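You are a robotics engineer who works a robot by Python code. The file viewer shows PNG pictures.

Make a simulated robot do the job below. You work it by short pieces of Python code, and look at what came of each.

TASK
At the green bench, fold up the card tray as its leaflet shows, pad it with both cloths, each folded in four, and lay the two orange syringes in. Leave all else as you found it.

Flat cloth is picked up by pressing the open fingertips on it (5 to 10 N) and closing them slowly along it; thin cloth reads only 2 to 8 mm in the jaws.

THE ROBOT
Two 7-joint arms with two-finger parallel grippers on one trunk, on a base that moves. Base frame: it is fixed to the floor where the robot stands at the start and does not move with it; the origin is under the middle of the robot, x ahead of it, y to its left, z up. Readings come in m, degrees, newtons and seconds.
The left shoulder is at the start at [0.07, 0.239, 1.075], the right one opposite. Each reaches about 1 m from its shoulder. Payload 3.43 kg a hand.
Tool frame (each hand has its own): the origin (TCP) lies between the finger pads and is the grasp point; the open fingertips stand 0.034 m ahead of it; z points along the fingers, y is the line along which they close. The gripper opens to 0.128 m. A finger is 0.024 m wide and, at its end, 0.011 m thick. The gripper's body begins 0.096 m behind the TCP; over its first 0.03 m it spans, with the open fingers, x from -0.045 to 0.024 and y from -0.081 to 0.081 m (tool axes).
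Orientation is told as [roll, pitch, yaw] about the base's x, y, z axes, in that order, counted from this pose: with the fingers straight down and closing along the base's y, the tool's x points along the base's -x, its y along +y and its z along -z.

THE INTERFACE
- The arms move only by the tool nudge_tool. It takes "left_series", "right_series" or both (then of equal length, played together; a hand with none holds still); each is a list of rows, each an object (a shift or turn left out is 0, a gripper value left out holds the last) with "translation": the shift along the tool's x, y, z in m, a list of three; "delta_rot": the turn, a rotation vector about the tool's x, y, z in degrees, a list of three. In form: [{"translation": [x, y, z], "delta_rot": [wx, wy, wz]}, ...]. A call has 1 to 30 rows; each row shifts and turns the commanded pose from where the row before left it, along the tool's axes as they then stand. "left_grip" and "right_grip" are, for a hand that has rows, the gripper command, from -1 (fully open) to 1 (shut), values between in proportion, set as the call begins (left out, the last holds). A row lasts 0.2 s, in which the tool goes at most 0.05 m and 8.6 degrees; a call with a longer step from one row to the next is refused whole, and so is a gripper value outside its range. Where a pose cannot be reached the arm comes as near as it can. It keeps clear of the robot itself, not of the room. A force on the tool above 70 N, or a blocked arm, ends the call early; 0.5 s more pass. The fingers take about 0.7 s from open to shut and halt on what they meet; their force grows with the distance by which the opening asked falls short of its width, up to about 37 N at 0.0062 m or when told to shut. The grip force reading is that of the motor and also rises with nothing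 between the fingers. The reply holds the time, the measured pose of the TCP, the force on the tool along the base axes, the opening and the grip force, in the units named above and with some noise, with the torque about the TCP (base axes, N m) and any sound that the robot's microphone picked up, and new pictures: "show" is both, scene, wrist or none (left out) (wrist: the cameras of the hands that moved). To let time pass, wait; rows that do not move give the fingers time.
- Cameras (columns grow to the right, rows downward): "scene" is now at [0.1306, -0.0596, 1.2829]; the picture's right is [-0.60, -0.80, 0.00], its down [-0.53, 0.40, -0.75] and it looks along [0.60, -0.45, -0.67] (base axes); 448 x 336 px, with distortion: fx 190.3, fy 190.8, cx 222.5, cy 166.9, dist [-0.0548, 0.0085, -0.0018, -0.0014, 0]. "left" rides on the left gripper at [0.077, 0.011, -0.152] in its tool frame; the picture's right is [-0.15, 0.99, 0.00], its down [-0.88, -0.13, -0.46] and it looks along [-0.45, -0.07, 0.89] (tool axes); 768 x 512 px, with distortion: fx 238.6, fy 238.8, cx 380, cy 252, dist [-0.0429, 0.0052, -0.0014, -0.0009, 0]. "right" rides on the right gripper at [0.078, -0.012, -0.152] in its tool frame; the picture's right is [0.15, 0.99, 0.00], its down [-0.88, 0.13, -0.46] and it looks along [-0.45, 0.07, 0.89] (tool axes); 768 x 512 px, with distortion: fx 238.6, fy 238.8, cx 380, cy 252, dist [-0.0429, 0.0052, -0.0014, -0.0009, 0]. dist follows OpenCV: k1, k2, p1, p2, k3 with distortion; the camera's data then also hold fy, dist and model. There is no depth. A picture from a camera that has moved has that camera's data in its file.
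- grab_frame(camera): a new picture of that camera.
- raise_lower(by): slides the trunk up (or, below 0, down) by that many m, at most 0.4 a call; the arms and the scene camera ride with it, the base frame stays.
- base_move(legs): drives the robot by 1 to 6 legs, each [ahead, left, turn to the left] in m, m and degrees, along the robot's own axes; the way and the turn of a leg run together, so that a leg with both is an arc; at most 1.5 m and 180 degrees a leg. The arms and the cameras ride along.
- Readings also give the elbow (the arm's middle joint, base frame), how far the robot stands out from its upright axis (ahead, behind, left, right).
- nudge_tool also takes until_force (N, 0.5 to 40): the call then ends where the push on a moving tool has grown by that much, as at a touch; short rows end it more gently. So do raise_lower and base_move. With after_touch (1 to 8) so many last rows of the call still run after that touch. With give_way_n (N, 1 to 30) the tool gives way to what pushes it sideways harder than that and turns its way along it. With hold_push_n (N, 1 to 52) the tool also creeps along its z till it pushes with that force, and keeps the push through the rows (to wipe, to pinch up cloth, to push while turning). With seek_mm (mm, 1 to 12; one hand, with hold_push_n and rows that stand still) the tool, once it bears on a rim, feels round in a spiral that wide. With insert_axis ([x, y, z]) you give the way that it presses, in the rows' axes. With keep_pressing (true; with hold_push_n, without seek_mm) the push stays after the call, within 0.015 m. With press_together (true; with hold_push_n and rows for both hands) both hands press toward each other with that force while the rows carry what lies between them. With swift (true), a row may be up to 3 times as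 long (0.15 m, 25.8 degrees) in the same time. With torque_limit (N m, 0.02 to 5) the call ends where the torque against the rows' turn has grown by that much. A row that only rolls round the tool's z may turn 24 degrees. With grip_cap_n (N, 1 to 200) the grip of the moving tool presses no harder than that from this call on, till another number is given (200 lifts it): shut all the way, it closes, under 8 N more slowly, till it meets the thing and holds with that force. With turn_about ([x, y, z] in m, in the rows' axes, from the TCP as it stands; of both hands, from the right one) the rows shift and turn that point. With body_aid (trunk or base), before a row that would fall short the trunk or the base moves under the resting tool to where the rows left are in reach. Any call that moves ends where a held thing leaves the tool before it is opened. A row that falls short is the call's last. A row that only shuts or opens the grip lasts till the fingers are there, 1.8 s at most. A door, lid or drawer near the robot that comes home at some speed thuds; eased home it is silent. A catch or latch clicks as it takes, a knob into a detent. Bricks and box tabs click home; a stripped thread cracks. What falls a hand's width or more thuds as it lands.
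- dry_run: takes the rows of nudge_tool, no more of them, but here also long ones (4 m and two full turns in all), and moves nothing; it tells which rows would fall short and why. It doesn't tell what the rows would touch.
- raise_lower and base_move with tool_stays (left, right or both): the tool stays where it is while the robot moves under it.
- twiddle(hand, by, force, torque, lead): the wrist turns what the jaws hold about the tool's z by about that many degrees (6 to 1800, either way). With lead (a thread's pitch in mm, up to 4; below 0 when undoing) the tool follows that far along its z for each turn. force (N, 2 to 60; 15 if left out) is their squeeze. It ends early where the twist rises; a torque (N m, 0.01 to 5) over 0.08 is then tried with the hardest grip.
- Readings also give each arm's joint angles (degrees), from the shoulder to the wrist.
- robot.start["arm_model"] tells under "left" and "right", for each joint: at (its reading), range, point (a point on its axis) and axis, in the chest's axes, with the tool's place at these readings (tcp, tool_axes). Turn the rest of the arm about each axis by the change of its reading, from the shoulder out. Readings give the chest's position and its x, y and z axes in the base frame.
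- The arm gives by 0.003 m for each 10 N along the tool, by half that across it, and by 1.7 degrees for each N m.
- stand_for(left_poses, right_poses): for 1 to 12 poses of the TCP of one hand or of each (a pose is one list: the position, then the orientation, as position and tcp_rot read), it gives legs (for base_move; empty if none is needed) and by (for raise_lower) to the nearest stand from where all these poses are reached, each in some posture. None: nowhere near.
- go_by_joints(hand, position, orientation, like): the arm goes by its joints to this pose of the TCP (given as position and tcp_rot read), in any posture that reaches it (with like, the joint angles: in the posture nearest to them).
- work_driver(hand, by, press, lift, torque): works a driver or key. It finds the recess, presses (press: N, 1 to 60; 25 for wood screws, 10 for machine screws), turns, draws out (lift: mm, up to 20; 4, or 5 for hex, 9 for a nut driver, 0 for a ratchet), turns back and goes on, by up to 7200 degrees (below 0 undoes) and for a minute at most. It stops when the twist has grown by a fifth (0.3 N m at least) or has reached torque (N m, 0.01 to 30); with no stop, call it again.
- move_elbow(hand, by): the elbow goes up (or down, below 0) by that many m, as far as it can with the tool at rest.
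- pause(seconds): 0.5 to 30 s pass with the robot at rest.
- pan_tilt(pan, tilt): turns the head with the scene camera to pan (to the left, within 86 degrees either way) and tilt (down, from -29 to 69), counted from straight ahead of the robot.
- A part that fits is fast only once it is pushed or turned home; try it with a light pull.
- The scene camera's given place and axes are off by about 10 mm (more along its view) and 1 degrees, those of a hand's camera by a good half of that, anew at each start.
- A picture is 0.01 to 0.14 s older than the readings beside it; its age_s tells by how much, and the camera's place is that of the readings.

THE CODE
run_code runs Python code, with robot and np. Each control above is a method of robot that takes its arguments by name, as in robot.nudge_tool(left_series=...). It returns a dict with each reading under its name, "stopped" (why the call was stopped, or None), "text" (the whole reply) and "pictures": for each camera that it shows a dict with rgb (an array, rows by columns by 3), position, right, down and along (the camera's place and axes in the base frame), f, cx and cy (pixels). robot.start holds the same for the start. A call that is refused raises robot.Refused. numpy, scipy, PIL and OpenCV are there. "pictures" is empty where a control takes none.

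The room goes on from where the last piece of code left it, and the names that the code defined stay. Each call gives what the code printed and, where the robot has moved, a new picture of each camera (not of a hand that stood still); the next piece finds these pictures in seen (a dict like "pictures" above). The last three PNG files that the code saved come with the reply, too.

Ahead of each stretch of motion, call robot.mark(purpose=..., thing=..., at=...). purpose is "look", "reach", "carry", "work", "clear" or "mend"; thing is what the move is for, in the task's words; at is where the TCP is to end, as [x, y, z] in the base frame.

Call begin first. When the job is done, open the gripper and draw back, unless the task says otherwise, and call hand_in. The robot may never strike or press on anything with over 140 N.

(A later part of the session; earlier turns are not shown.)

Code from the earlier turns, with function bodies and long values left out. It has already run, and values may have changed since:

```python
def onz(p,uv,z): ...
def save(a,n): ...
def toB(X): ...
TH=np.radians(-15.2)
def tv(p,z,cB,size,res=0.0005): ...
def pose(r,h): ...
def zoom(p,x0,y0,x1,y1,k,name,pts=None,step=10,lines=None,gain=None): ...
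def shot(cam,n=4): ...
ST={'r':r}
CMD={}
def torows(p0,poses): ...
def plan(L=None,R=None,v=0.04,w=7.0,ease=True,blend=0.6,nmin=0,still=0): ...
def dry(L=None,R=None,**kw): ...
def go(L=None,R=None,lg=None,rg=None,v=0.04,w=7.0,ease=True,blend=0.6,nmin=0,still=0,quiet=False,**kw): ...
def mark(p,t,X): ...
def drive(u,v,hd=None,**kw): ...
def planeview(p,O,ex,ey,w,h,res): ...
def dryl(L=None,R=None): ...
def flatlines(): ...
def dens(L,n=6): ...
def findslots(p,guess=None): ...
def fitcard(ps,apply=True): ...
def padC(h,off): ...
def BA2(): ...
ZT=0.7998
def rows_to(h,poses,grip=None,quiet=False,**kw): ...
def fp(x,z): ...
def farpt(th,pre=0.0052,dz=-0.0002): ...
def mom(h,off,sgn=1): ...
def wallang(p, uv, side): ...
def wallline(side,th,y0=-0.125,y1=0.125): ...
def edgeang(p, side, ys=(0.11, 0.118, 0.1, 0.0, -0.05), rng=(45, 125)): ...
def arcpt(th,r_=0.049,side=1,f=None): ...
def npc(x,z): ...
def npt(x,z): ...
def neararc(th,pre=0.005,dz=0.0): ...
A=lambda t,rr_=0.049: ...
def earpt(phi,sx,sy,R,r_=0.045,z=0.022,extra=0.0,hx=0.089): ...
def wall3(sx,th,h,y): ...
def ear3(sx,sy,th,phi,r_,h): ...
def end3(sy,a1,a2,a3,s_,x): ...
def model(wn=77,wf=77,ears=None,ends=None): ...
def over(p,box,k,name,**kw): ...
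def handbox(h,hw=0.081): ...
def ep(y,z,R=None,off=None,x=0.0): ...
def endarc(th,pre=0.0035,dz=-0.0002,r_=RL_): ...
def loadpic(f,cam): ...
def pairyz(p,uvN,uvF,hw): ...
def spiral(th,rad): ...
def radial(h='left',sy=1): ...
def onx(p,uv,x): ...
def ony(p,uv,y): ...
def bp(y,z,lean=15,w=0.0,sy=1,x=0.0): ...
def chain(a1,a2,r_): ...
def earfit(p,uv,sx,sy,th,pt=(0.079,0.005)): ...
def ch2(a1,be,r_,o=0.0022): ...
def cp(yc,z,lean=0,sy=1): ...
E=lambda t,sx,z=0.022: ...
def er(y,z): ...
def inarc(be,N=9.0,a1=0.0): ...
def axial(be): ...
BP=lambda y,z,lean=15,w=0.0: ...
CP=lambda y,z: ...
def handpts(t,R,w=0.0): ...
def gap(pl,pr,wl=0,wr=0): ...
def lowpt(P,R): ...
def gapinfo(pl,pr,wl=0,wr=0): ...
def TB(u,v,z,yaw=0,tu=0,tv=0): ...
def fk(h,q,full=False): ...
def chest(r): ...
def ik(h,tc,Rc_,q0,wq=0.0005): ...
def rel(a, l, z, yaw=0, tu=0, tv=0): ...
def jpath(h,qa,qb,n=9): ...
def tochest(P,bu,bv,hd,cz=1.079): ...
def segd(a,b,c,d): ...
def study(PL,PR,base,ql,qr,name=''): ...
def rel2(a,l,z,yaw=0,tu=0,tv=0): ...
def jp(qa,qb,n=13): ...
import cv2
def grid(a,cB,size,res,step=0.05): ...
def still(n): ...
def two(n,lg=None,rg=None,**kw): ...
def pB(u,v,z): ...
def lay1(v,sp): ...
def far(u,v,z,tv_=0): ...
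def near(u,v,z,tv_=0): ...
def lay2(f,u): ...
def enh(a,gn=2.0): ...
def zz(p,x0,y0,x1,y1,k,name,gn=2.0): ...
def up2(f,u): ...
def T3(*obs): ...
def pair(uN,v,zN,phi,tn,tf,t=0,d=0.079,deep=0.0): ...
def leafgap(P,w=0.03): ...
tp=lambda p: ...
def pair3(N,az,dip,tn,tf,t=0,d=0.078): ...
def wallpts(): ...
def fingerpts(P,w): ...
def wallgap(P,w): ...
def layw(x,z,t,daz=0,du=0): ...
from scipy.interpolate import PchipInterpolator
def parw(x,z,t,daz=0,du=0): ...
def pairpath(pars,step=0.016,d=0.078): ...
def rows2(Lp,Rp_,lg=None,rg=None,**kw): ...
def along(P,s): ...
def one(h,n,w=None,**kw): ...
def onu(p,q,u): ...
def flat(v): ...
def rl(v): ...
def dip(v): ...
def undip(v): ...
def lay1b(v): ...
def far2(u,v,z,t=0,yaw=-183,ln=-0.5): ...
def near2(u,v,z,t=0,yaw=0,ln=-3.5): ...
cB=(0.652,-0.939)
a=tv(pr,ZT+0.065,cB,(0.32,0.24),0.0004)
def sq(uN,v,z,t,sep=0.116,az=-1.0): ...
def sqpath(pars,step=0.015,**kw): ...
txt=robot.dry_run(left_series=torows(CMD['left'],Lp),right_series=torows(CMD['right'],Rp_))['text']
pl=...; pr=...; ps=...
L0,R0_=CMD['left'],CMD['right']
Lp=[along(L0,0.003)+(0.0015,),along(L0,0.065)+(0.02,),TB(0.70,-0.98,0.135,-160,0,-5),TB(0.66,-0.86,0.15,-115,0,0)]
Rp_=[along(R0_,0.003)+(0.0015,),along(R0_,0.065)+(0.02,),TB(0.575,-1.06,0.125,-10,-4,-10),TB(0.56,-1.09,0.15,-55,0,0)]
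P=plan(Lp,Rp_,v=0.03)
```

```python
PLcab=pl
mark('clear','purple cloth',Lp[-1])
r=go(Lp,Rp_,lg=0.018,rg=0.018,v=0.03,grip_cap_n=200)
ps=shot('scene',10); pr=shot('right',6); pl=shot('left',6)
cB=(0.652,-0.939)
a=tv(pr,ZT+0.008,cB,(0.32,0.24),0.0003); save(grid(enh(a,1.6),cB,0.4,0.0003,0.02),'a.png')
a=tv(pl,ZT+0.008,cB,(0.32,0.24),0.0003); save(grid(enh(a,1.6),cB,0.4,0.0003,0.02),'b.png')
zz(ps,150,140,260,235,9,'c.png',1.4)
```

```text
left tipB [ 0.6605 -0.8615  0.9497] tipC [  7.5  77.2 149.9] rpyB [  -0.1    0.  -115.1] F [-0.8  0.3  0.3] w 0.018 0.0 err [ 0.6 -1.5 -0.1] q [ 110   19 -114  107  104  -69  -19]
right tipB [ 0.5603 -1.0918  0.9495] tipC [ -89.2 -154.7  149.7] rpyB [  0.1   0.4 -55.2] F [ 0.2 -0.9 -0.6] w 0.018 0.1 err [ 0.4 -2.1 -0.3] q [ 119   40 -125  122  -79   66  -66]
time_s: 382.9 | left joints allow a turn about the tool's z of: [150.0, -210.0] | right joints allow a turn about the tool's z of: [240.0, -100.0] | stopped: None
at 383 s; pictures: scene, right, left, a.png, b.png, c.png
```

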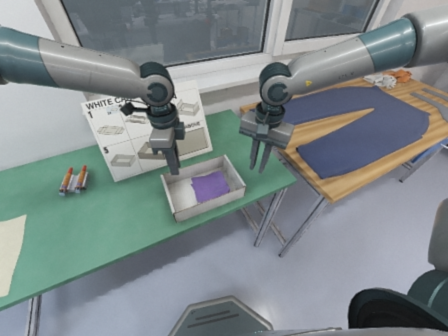

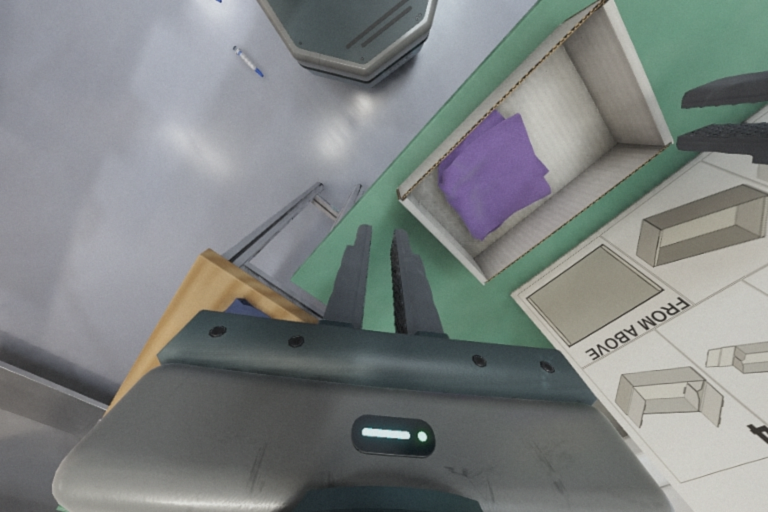

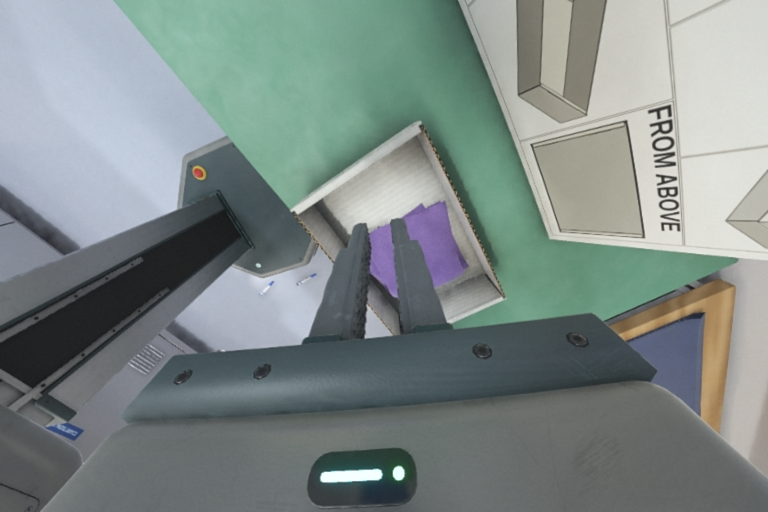

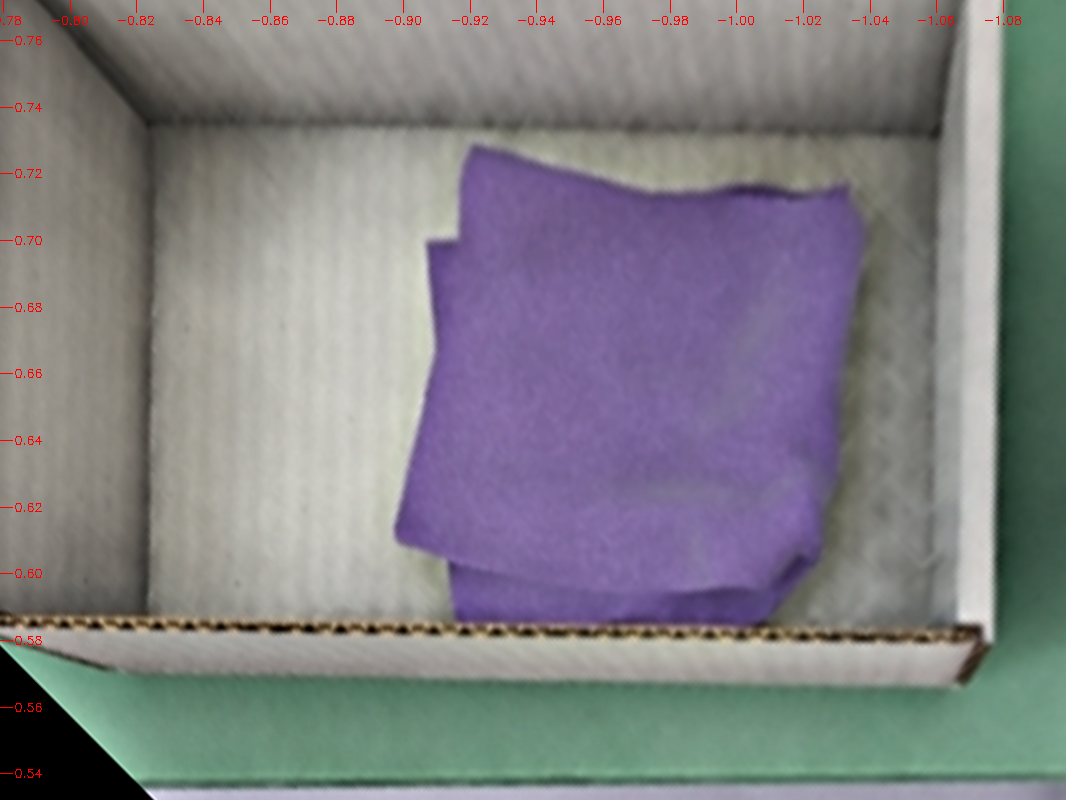

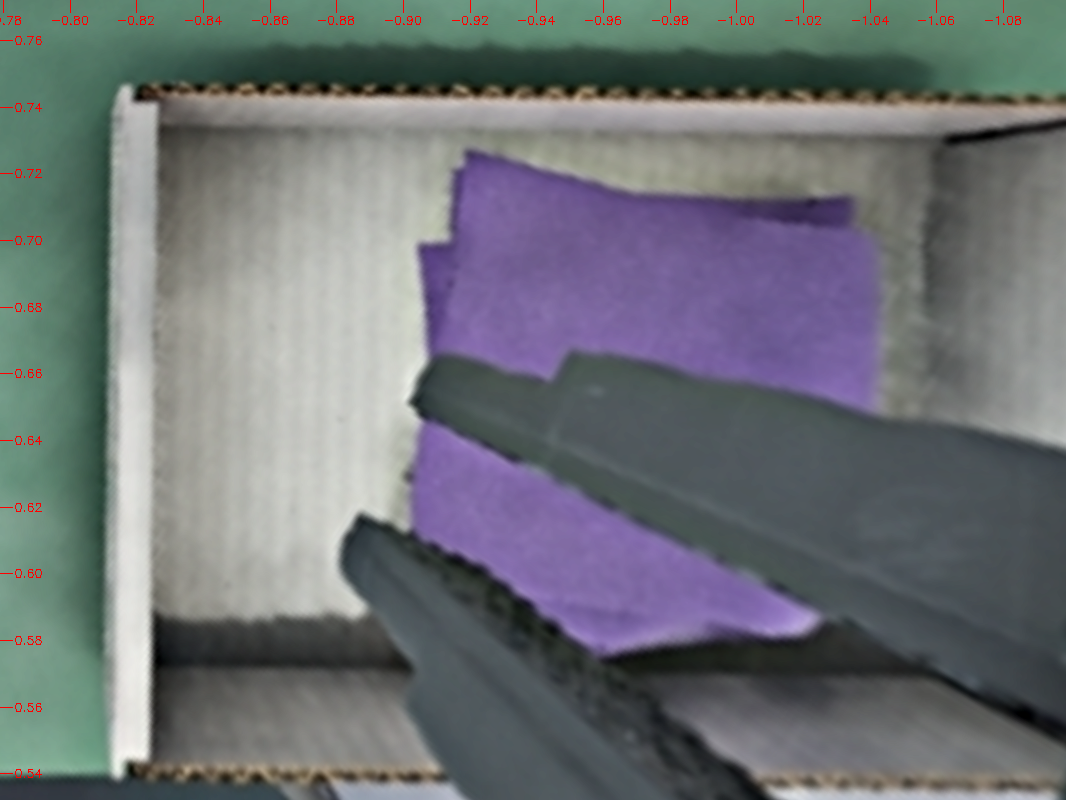

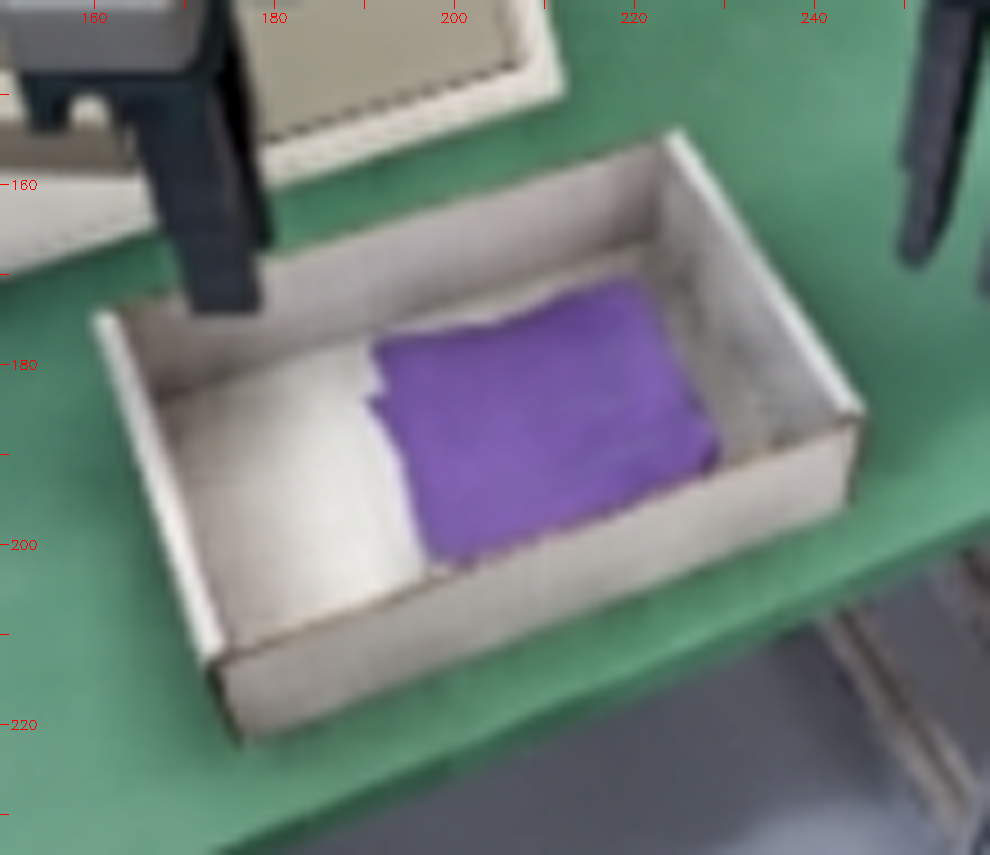

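```python
zoom(PLcab,0,260,200,440,4,'a.png')
for q in [(123,366),(77,403),(115,360)]: print(q,toB(onz(PLcab,q,0.03)).round(2))
```

```text
(123, 366) [-3.09  6.51  0.03]
(77, 403) [-56.25 108.53   0.03]
(115, 360) [-2.95  6.73  0.03]
at 383 s; pictures: a.png
```

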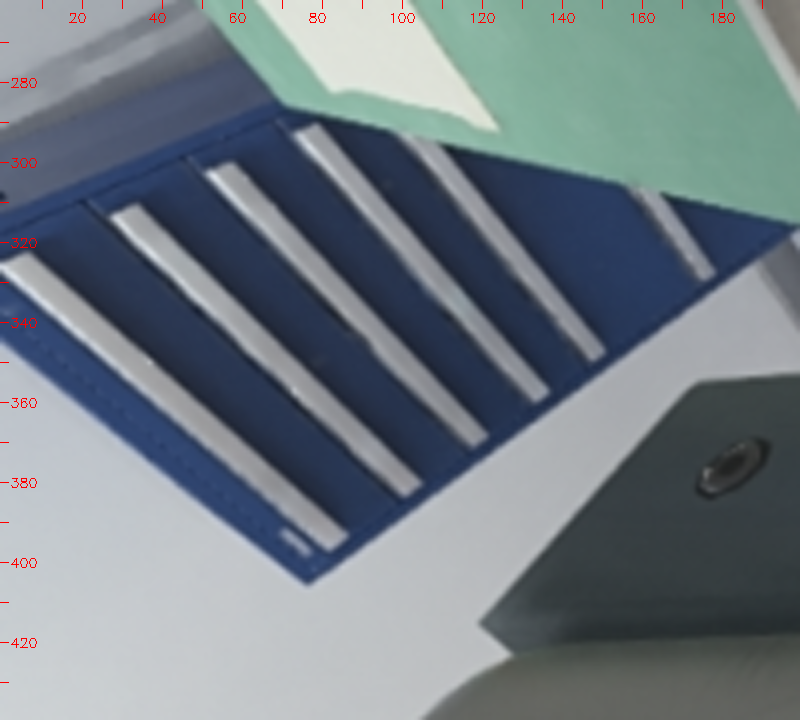

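```python
def camfrom(p,Pnow,P):
    q=dict(p); Rr=P[1]@Pnow[1].T
    q['position']=P[0]+Rr@(np.array(p['position'])-Pnow[0])
    for k in('right','down','along'): q[k]=Rr@np.array(p[k])
    return q
qa=camfrom(pl,pose(ST['r'],'left'),TB(0.7153,-0.4897,0.2011,178.9,-0.5))
print('check cream corner',toB(onz(qa,(263,133),ZT)).round(3))
for q in [(166,352),(110,283),(170,358)]: print(q,toB(onz(qa,q,0.05)).round(2))
```

```text
check cream corner [ 0.815 -0.332  0.8  ]
(166, 352) [-0.33  1.22  0.05]
(110, 283) [0.27 1.23 0.05]
(170, 358) [-0.39  1.23  0.05]
at 383 s; pictures: none, as the robot has not moved
```

```python
mark('reach','cream cloth',TB(0.688,-0.110,0.001,-90))
r=drive(0.16,-0.07,np.degrees(TH)-15)
ps=shot('scene',10); pr=shot('right',6); pl=shot('left',6)
cB=(0.69,-0.205)
a=tv(ps,ZT+0.001,cB,(0.34,0.34),0.0004); save(grid(a,cB,0.4,0.0004,0.02),'a.png')
a=tv(pr,ZT+0.001,cB,(0.34,0.34),0.0004); save(grid(a,cB,0.4,0.0004,0.02),'b.png')
a=tv(pl,ZT+0.001,cB,(0.34,0.34),0.0004); save(grid(a,cB,0.4,0.0004,0.02),'c.png')
```

```text
base [ 0.1718 -0.0718  0.    ] -30.7
left tipB [ 0.7087 -0.1742  0.9496] tipC [ 45.  765.2 149.8] rpyB [  -0.2   -0.2 -116.3] F [-0.3  1.  -0.2] w 0.018 0.0 err [0. 0. 0.] q [ 110   19 -114  107  104  -69  -19]
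right tipB [ 0.6045 -0.4027  0.9499] tipC [-55.7 535.1 150.1] rpyB [  0.    0.2 -56.3] F [ 0.3 -0.8  0.3] w 0.018 0.1 err [0. 0. 0.] q [ 119   40 -125  122  -79   66  -66]
time_s: 386.5 | stopped: None
at 387 s; pictures: scene, right, left, a.png, b.png, c.png
```

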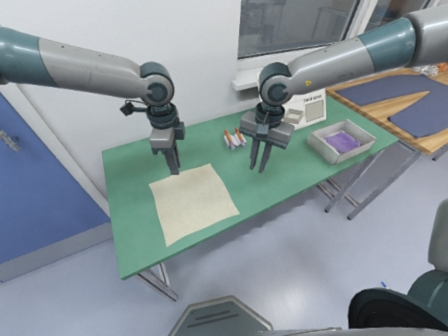

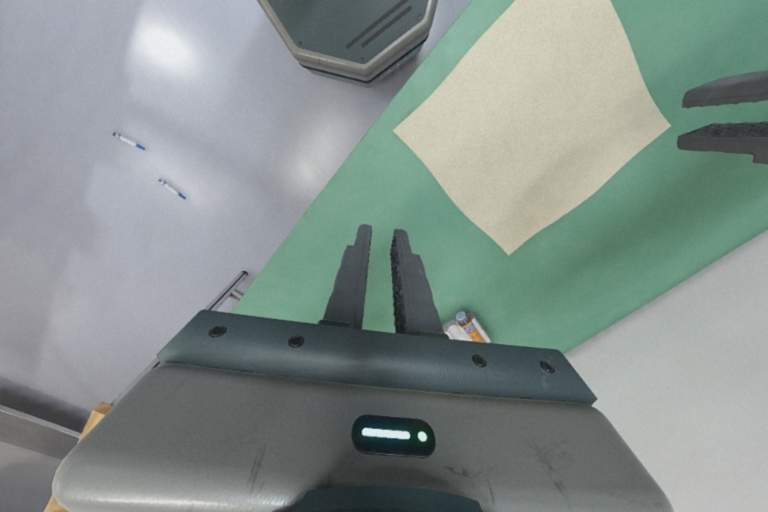

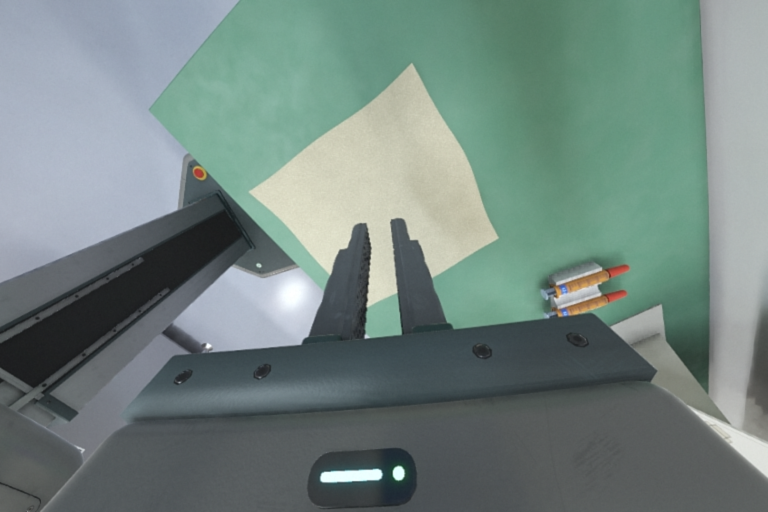

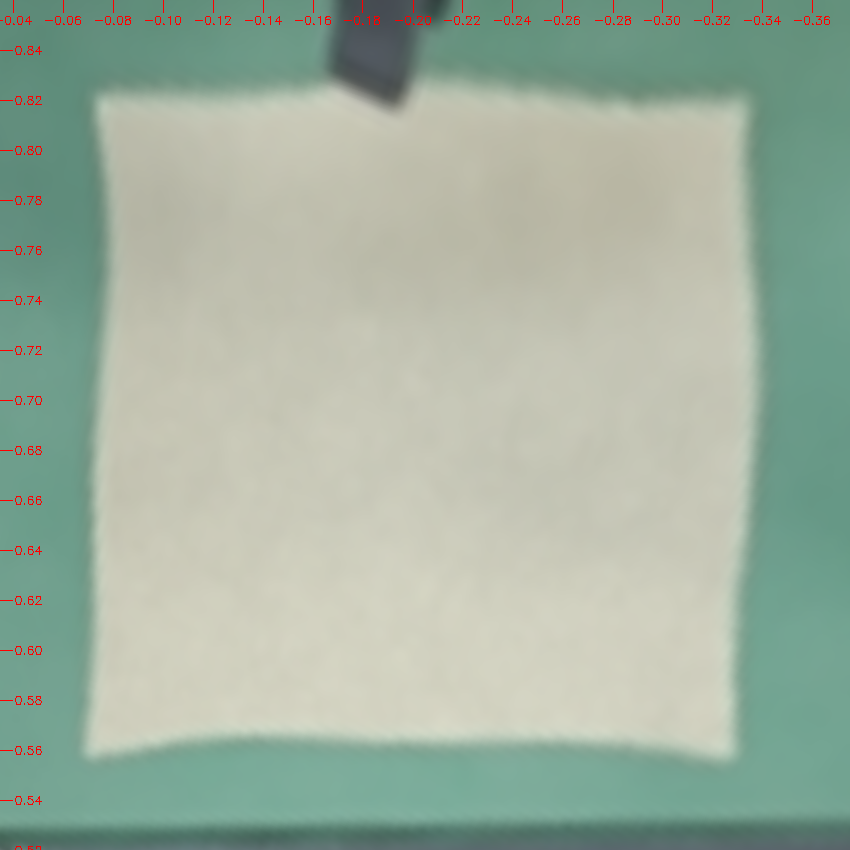

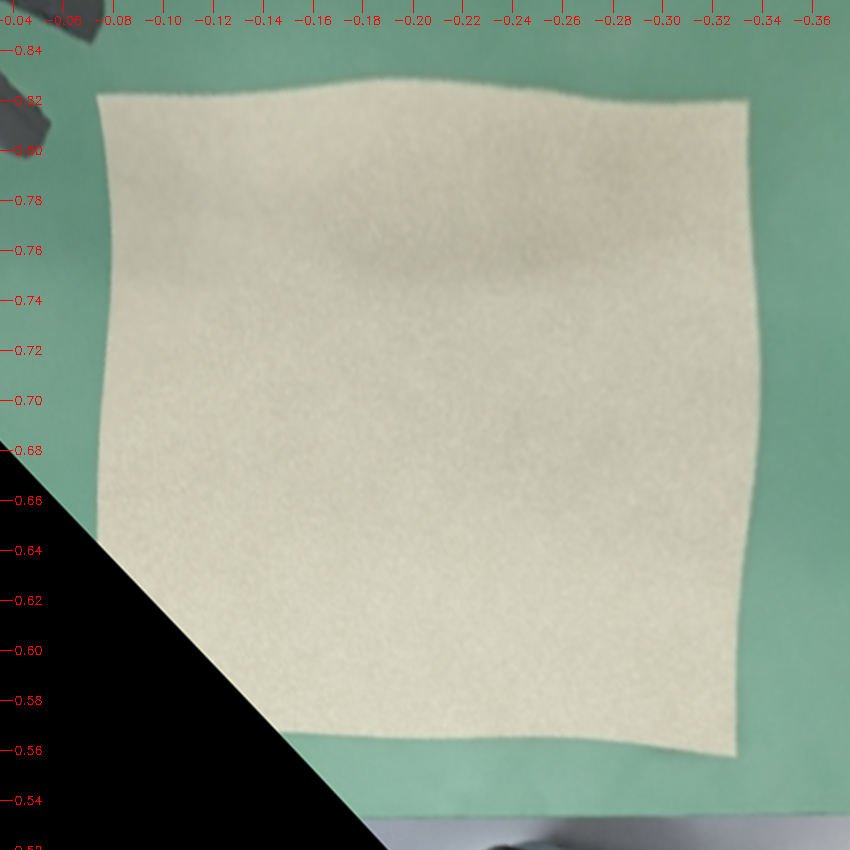

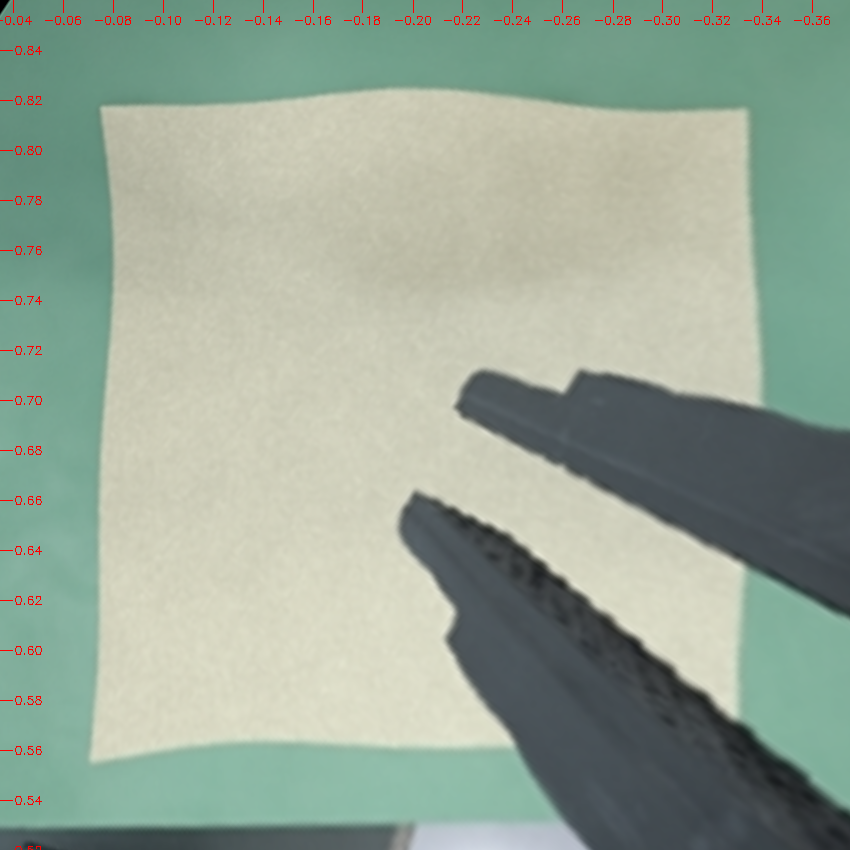

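```python
CL,CR=(0.6858,-0.110),(0.6865,-0.305)
Lp=[TB(CL[0]+0.003,CL[1]-0.008,0.055,-93),TB(CL[0],CL[1],0.008,-90)]
Rp_=[TB(CR[0]-0.01,CR[1]-0.012,0.055,-86),TB(CR[0],CR[1],0.008,-90)]
P=plan(Lp,Rp_,v=0.03); print(min(gap(a,b,0.04,0.04) for a,b in zip(P['left'],P['right'])))
mark('reach','cream cloth',TB(CL[0],CL[1],0.001,-90))
r=go(Lp,Rp_,lg=0.038,rg=0.038,v=0.03)
if not r['stopped']:
    r=two(6,hold_push_n=8)
    r=two(8,lg=0,rg=0,hold_push_n=8,grip_cap_n=26)
pr=shot('right',4); pl=shot('left',4)
zz(pr,240,0,520,290,3,'a.png',1.6); zz(pl,230,150,520,340,3,'b.png',1.6)
```

```text
0.05002739249651127
left tipB [ 0.6858 -0.1122  0.8083] tipC [ 21.2 826.8   8.5] rpyB [  0.    0.2 -90.2] F [0.4 0.8 0.5] w 0.0378 0.0 err [ 0.  -2.3  0.5] q [ 101   23 -125  115   86  -58   16]
right tipB [ 0.6859 -0.3076  0.8079] tipC [ 24.3 631.4   8.1] rpyB [ -0.1   0.1 -90. ] F [ 0.1 -0.7  0.5] w 0.0381 0.1 err [-0.5 -2.7  0.1] q [ 102   20 -127  105  -86   55  -25]
time_s: 389.4 | left joints allow a turn about the tool's z of: [180.0, -160.0] | right joints allow a turn about the tool's z of: [200.0, -140.0] | stopped: None
left tipB [ 0.6857 -0.1128  0.8007] tipC [ 21.1 826.2   0.9] rpyB [ -0.1   0.1 -90.2] F [ 0.2  2.2 10.5] w 0.0378 0.0 err [0. 0. 0.] q [ 100   23 -125  114   85  -58   15]
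right tipB [ 0.686  -0.3075  0.8011] tipC [ 24.4 631.6   1.3] rpyB [  0.   -0.1 -90. ] F [-0.3 -1.9  9.8] w 0.0381 0.1 err [0. 0. 0.] q [ 101   19 -127  104  -87   55  -25]
time_s: 390.8 | left joints allow a turn about the tool's z of: [180.0, -160.0] | right joints allow a turn about the tool's z of: [200.0, -140.0] | stopped: None
left tipB [ 0.6857 -0.1132  0.8008] tipC [ 21.1 825.8   1. ] rpyB [ -0.1   0.1 -90.1] F [-0.7  1.1  7.8] w 0.0018 22.8 err [0. 0. 0.] q [ 100   23 -125  114   85  -58   16]
right tipB [ 0.6863 -0.307   0.8012] tipC [ 24.7 632.1   1.4] rpyB [  0.1  -0.1 -90. ] F [ 0.4 -0.5  7.5] w 0.0021 22.0 err [0. 0. 0.] q [ 101   19 -127  104  -87   55  -25]
time_s: 393.8 | left joints allow a turn about the tool's z of: [180.0, -160.0] | right joints allow a turn about the tool's z of: [200.0, -140.0] | stopped: None
at 394 s; pictures: scene, right, left, a.png, b.png
```

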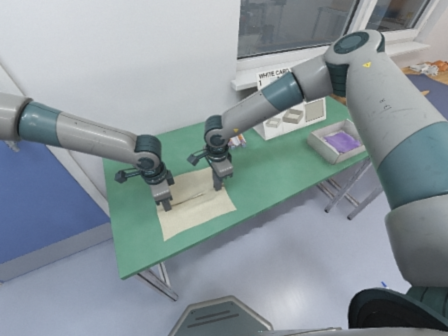

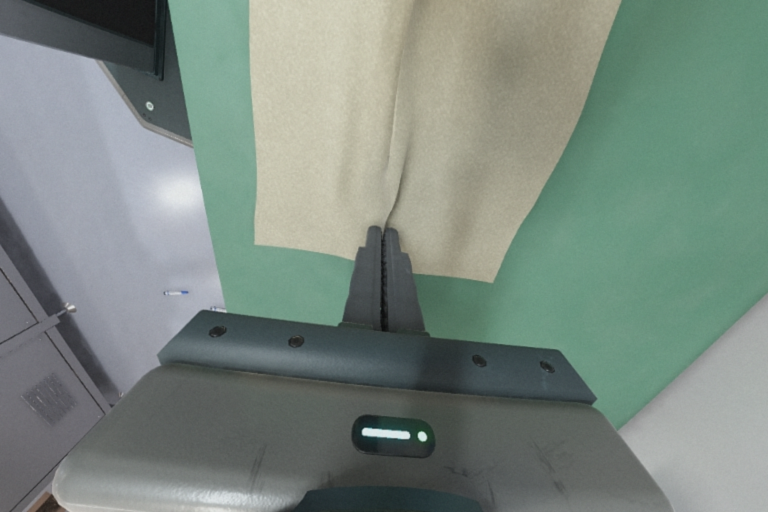

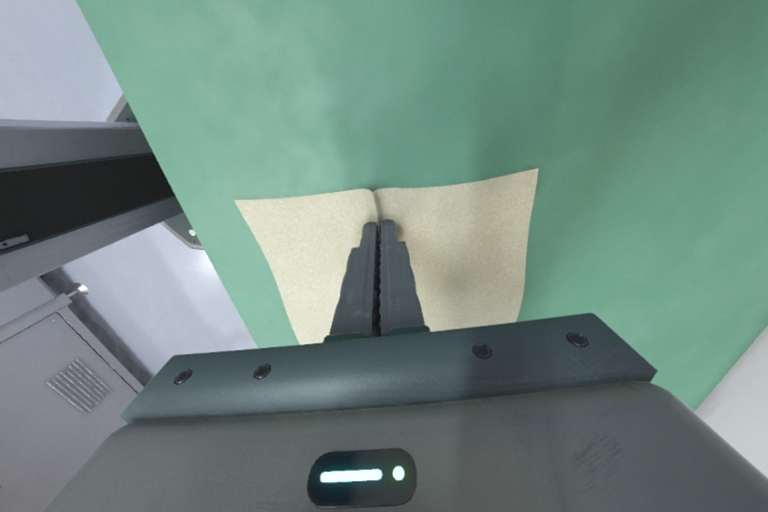

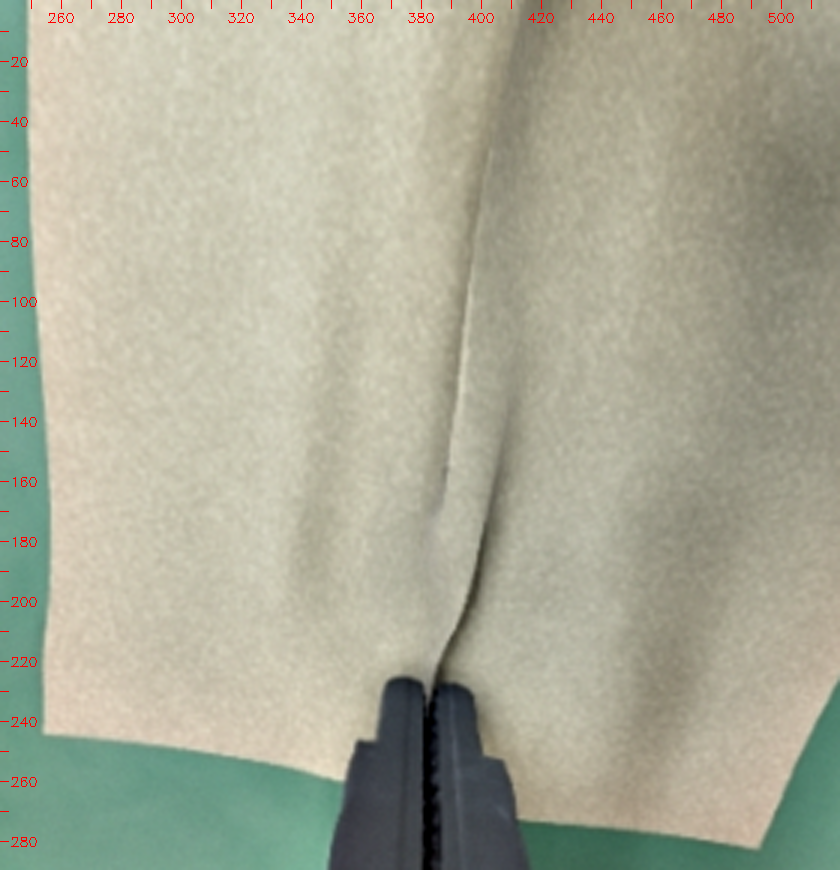

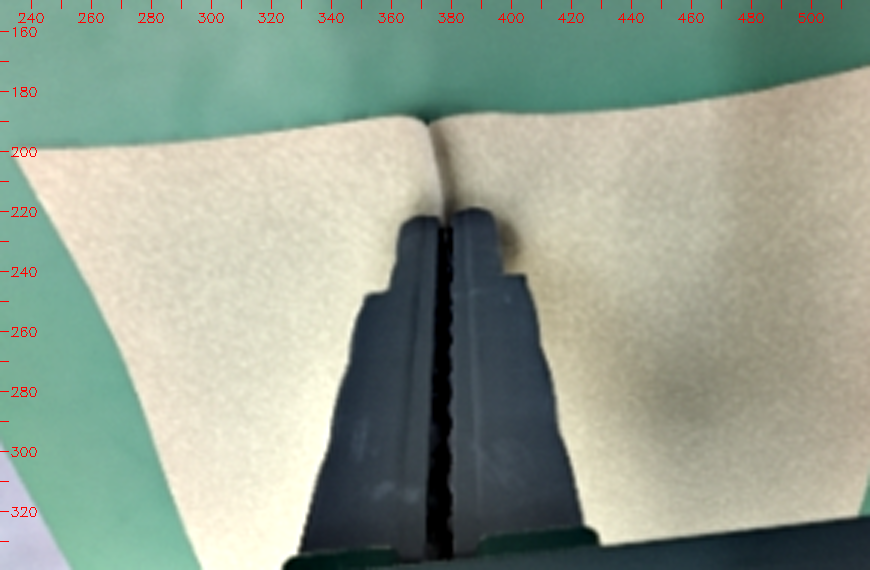

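```python
for p,qs in((pr,[(254.5,244),(493,282)]),(pl,[(234,199),(538,169)])): print([toB(onz(p,q,ZT+0.001))[:2].round(4) for q in qs])
vL,vR=-0.1125,-0.3078
def up(u,v): return [TB(u,v,0.012,-90)+(0.005,),TB(u-0.012,v,0.09,-90),TB(0.635,v,0.14,-90),TB(0.582,v,0.138,-90)]
mark('work','cream cloth',TB(0.703,vL,0.016,-90,30))
r=go(up(0.6857,vL),up(0.6863,vR),v=0.022)
ps=shot('scene',10); pr=shot('right',4); pl=shot('left',4)
zz(ps,140,140,260,240,8,'a.png',1.4); zz(pr,320,0,480,260,4,'b.png',1.4); zz(pl,320,130,440,250,8,'c.png',1.4)
```

```text
[array([ 0.576, -0.329]), array([ 0.8012, -0.3365])]
[array([ 0.5767, -0.069 ]), array([ 0.8072, -0.0791])]
left tipB [ 0.582  -0.1123  0.9341] tipC [-82.6 825.1 134.3] rpyB [  0.1  -0.1 -90. ] F [-0.3 -3.1 -0.4] w 0.0018 22.7 err [-0.   0.3 -3.7] q [ 114   22 -116  133   95  -63   31]
right tipB [ 0.5819 -0.3089  0.9345] tipC [-79.7 628.5 134.7] rpyB [  0.    0.1 -90.1] F [0.5 1.4 0.2] w 0.0021 22.3 err [-0.1 -1.2 -3.3] q [ 117   28 -123  128  -81   61  -15]
time_s: 397.0 | left joints allow a turn about the tool's z of: [200.0, -140.0] | right joints allow a turn about the tool's z of: [200.0, -150.0] | stopped: None
at 399 s; pictures: scene, right, left, a.png, b.png, c.png
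```

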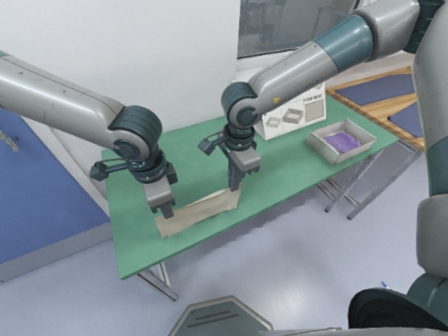

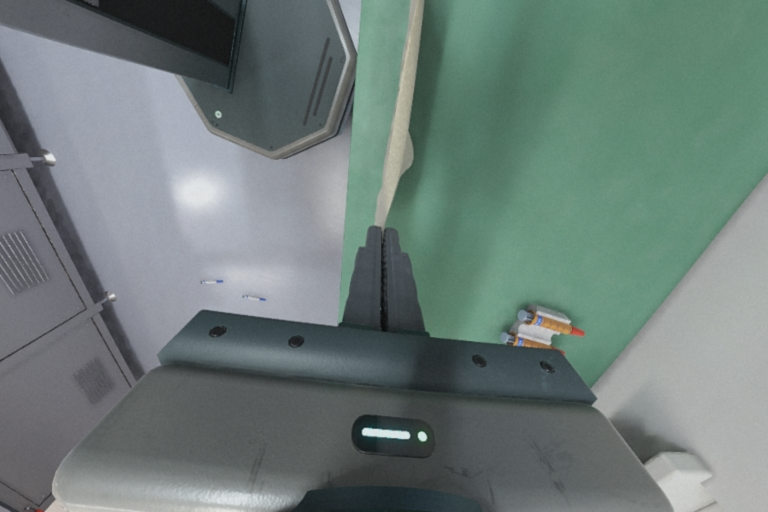

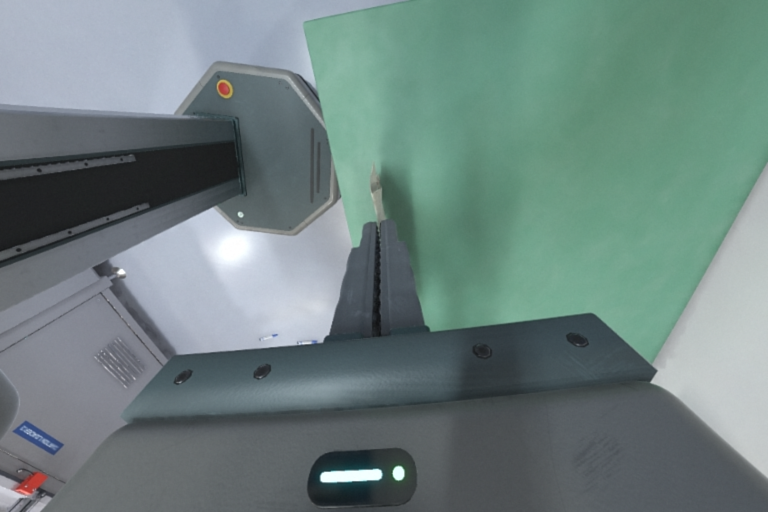

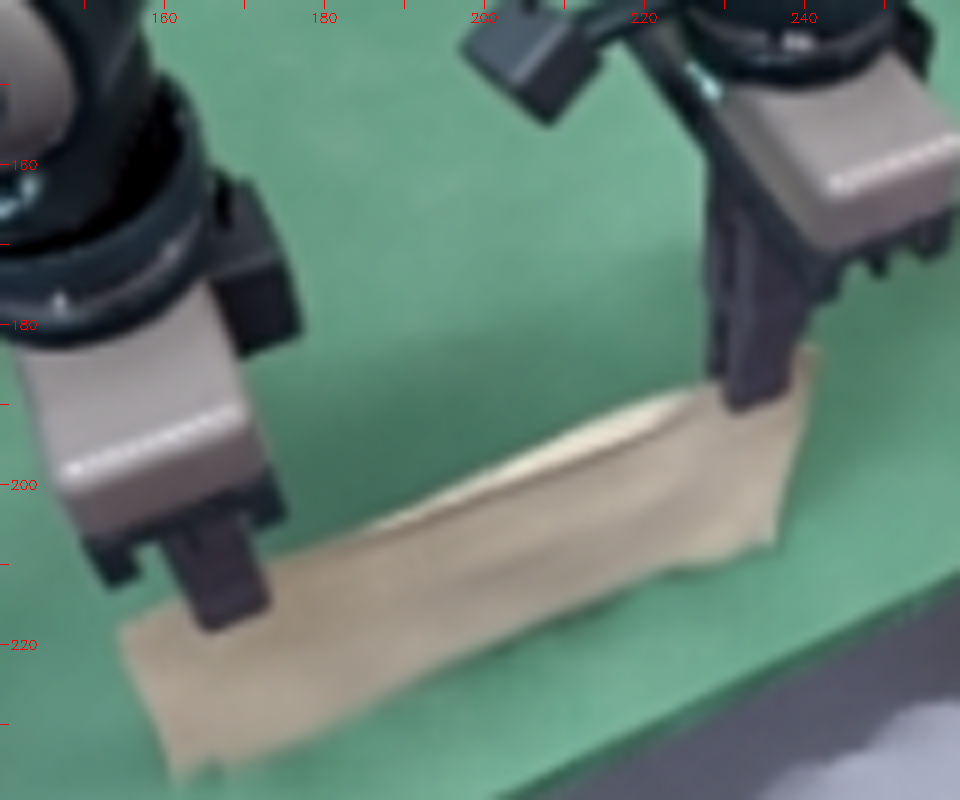

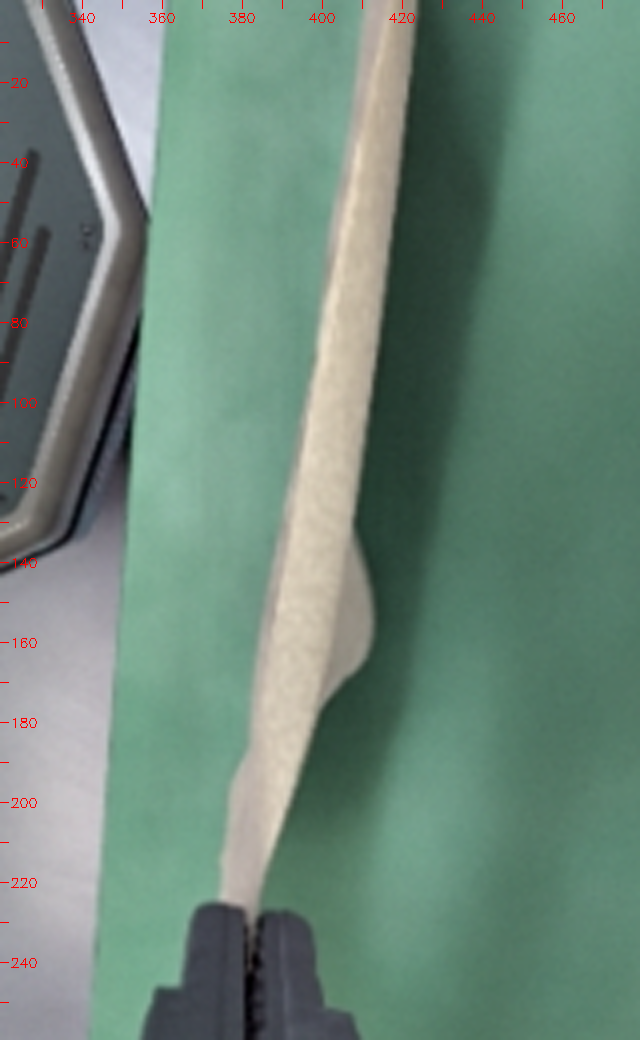

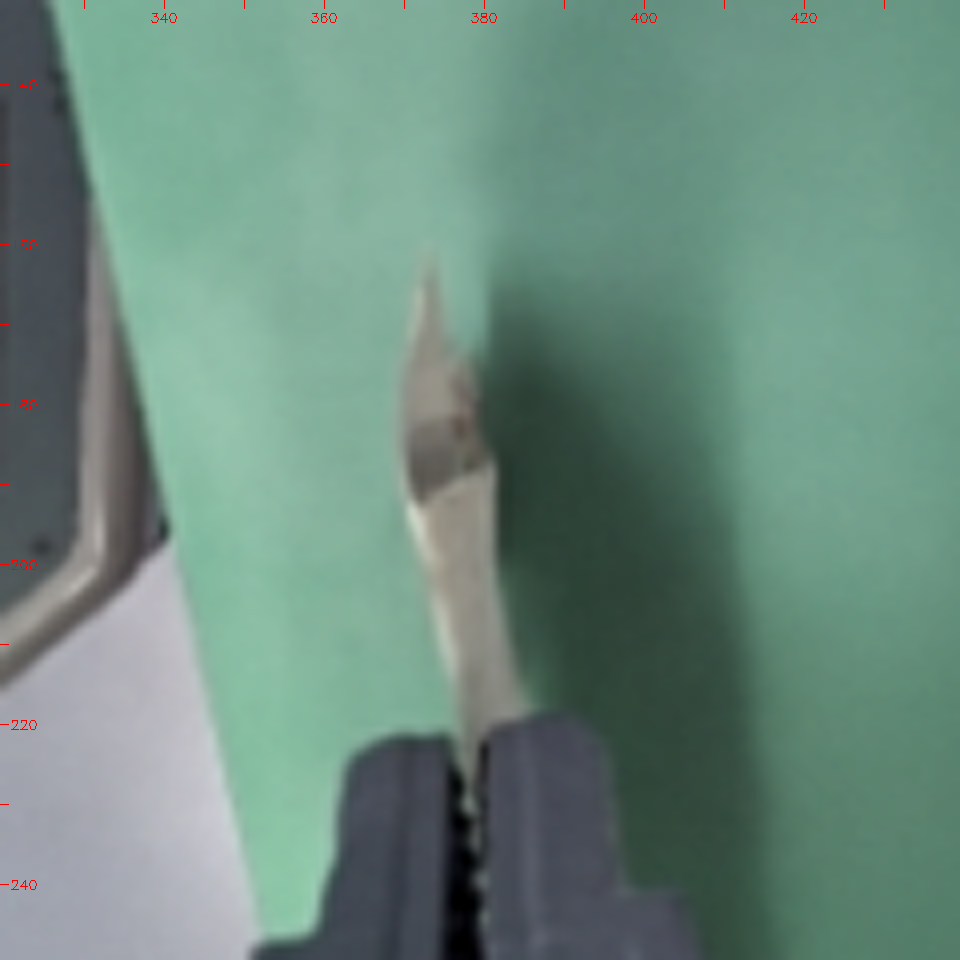

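```python
vL,vR=-0.113,-0.3072
def lay1c(v): return [TB(0.586,v,0.121,-90,5),TB(0.645,v,0.079,-90,18),TB(0.689,v,0.04,-90,29),TB(0.716,v,0.017,-90,34)]
dry(lay1c(vL)+[TB(0.738,vL,0.05,-90,32)],lay1c(vR)+[TB(0.738,vR,0.05,-90,32)],v=0.018,w=5)
r=go(lay1c(vL),lay1c(vR),v=0.018,w=5)
ps=shot('scene',10)
cB=(0.655,-0.21); a=tv(ps,ZT+0.003,cB,(0.34,0.22),0.0004); save(grid(enh(a,1.6),cB,0,0.0004,0.02),'a.png')
```

```text
15 rows: every row is in reach
left tipB [ 0.7155 -0.1117  0.8138] tipC [ 50.8 827.7  14. ] rpyB [-33.7  -0.1 -90. ] F [ 1.4  2.2 -0.2] w 0.0018 22.6 err [-0.6  1.3 -2.9] q [  88   24 -112   79  124  -80  -28]
right tipB [ 0.7157 -0.3067  0.8131] tipC [ 54.1 632.7  13.3] rpyB [-33.8   0.1 -90.1] F [ 1.2  0.8 -0.9] w 0.0021 22.4 err [-0.4  0.4 -3.6] q [  89    4 -121   56  -55   93  -62]
time_s: 401.8 | left joints allow a turn about the tool's z of: [150.0, -220.0] | right joints allow a turn about the tool's z of: [240.0, -110.0] | stopped: None
at 402 s; pictures: scene, right, left, a.png
```

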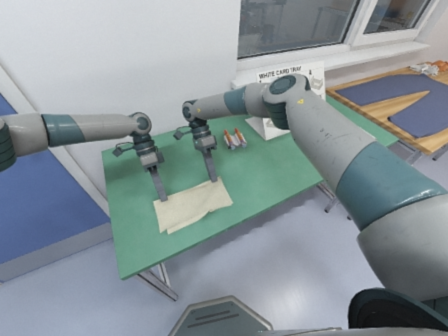

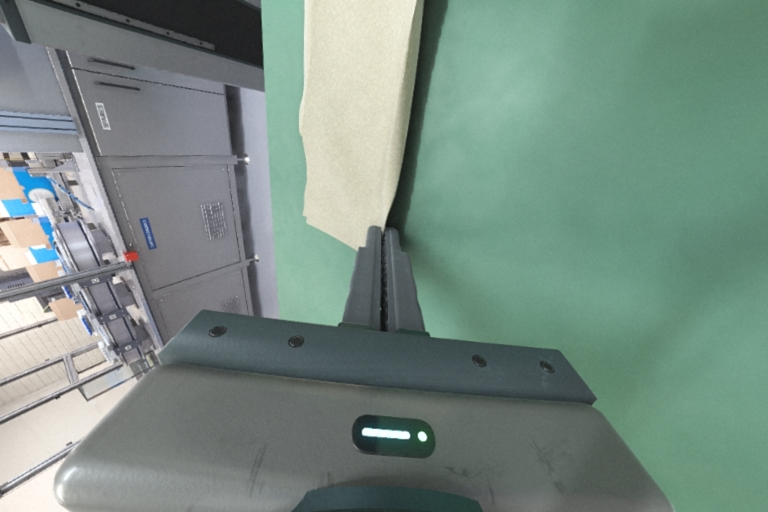

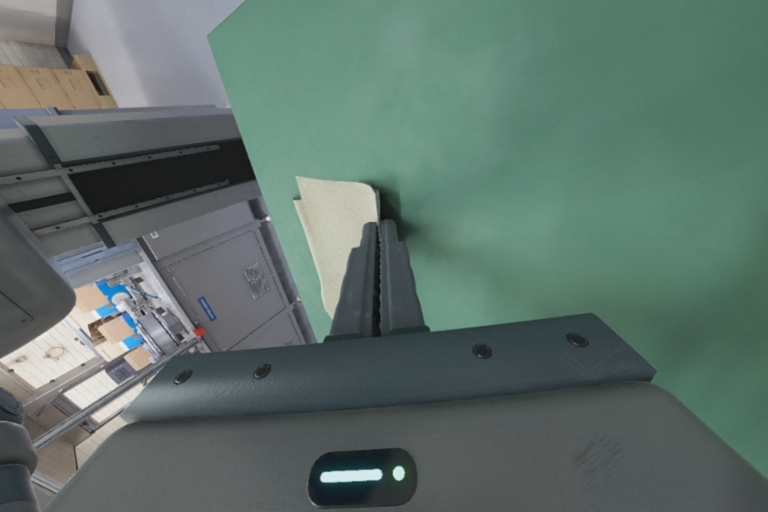

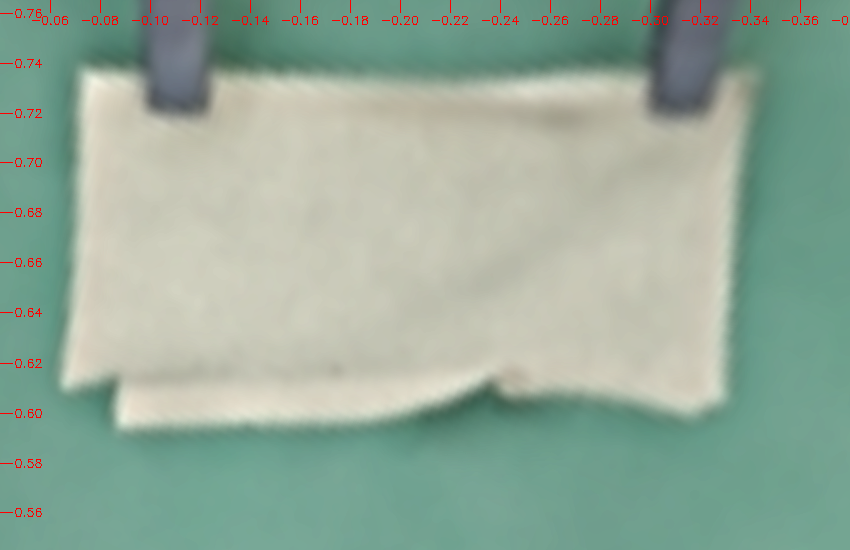

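```python
pl=shot('left'); pr=shot('right'); ps=shot('scene')
cB=(0.66,-0.2); res=0.0005
a=grid(enh(tv(pl,ZT+0.004,cB,(0.40,0.26),res),2),cB,0,res,0.02)
b=grid(enh(tv(pr,ZT+0.004,cB,(0.40,0.26),res),2),cB,0,res,0.02)
save(np.vstack([a,b]),'tv.png')
save(np.vstack([np.clip(pl['rgb'],0,255).astype(np.uint8),np.clip(pr['rgb'],0,255).astype(np.uint8)]),'w.png')
save(cv2.resize(np.clip(ps['rgb'],0,255).astype(np.uint8),None,fx=2.5,fy=2.5,interpolation=cv2.INTER_CUBIC),'s.png')
print(tp(CMD['left']),tp(CMD['right']))
```

```text
[ 0.6613 -0.2968  0.8168] [ 0.6104 -0.4842  0.8168]
at 402 s; pictures: tv.png, w.png, s.png
```

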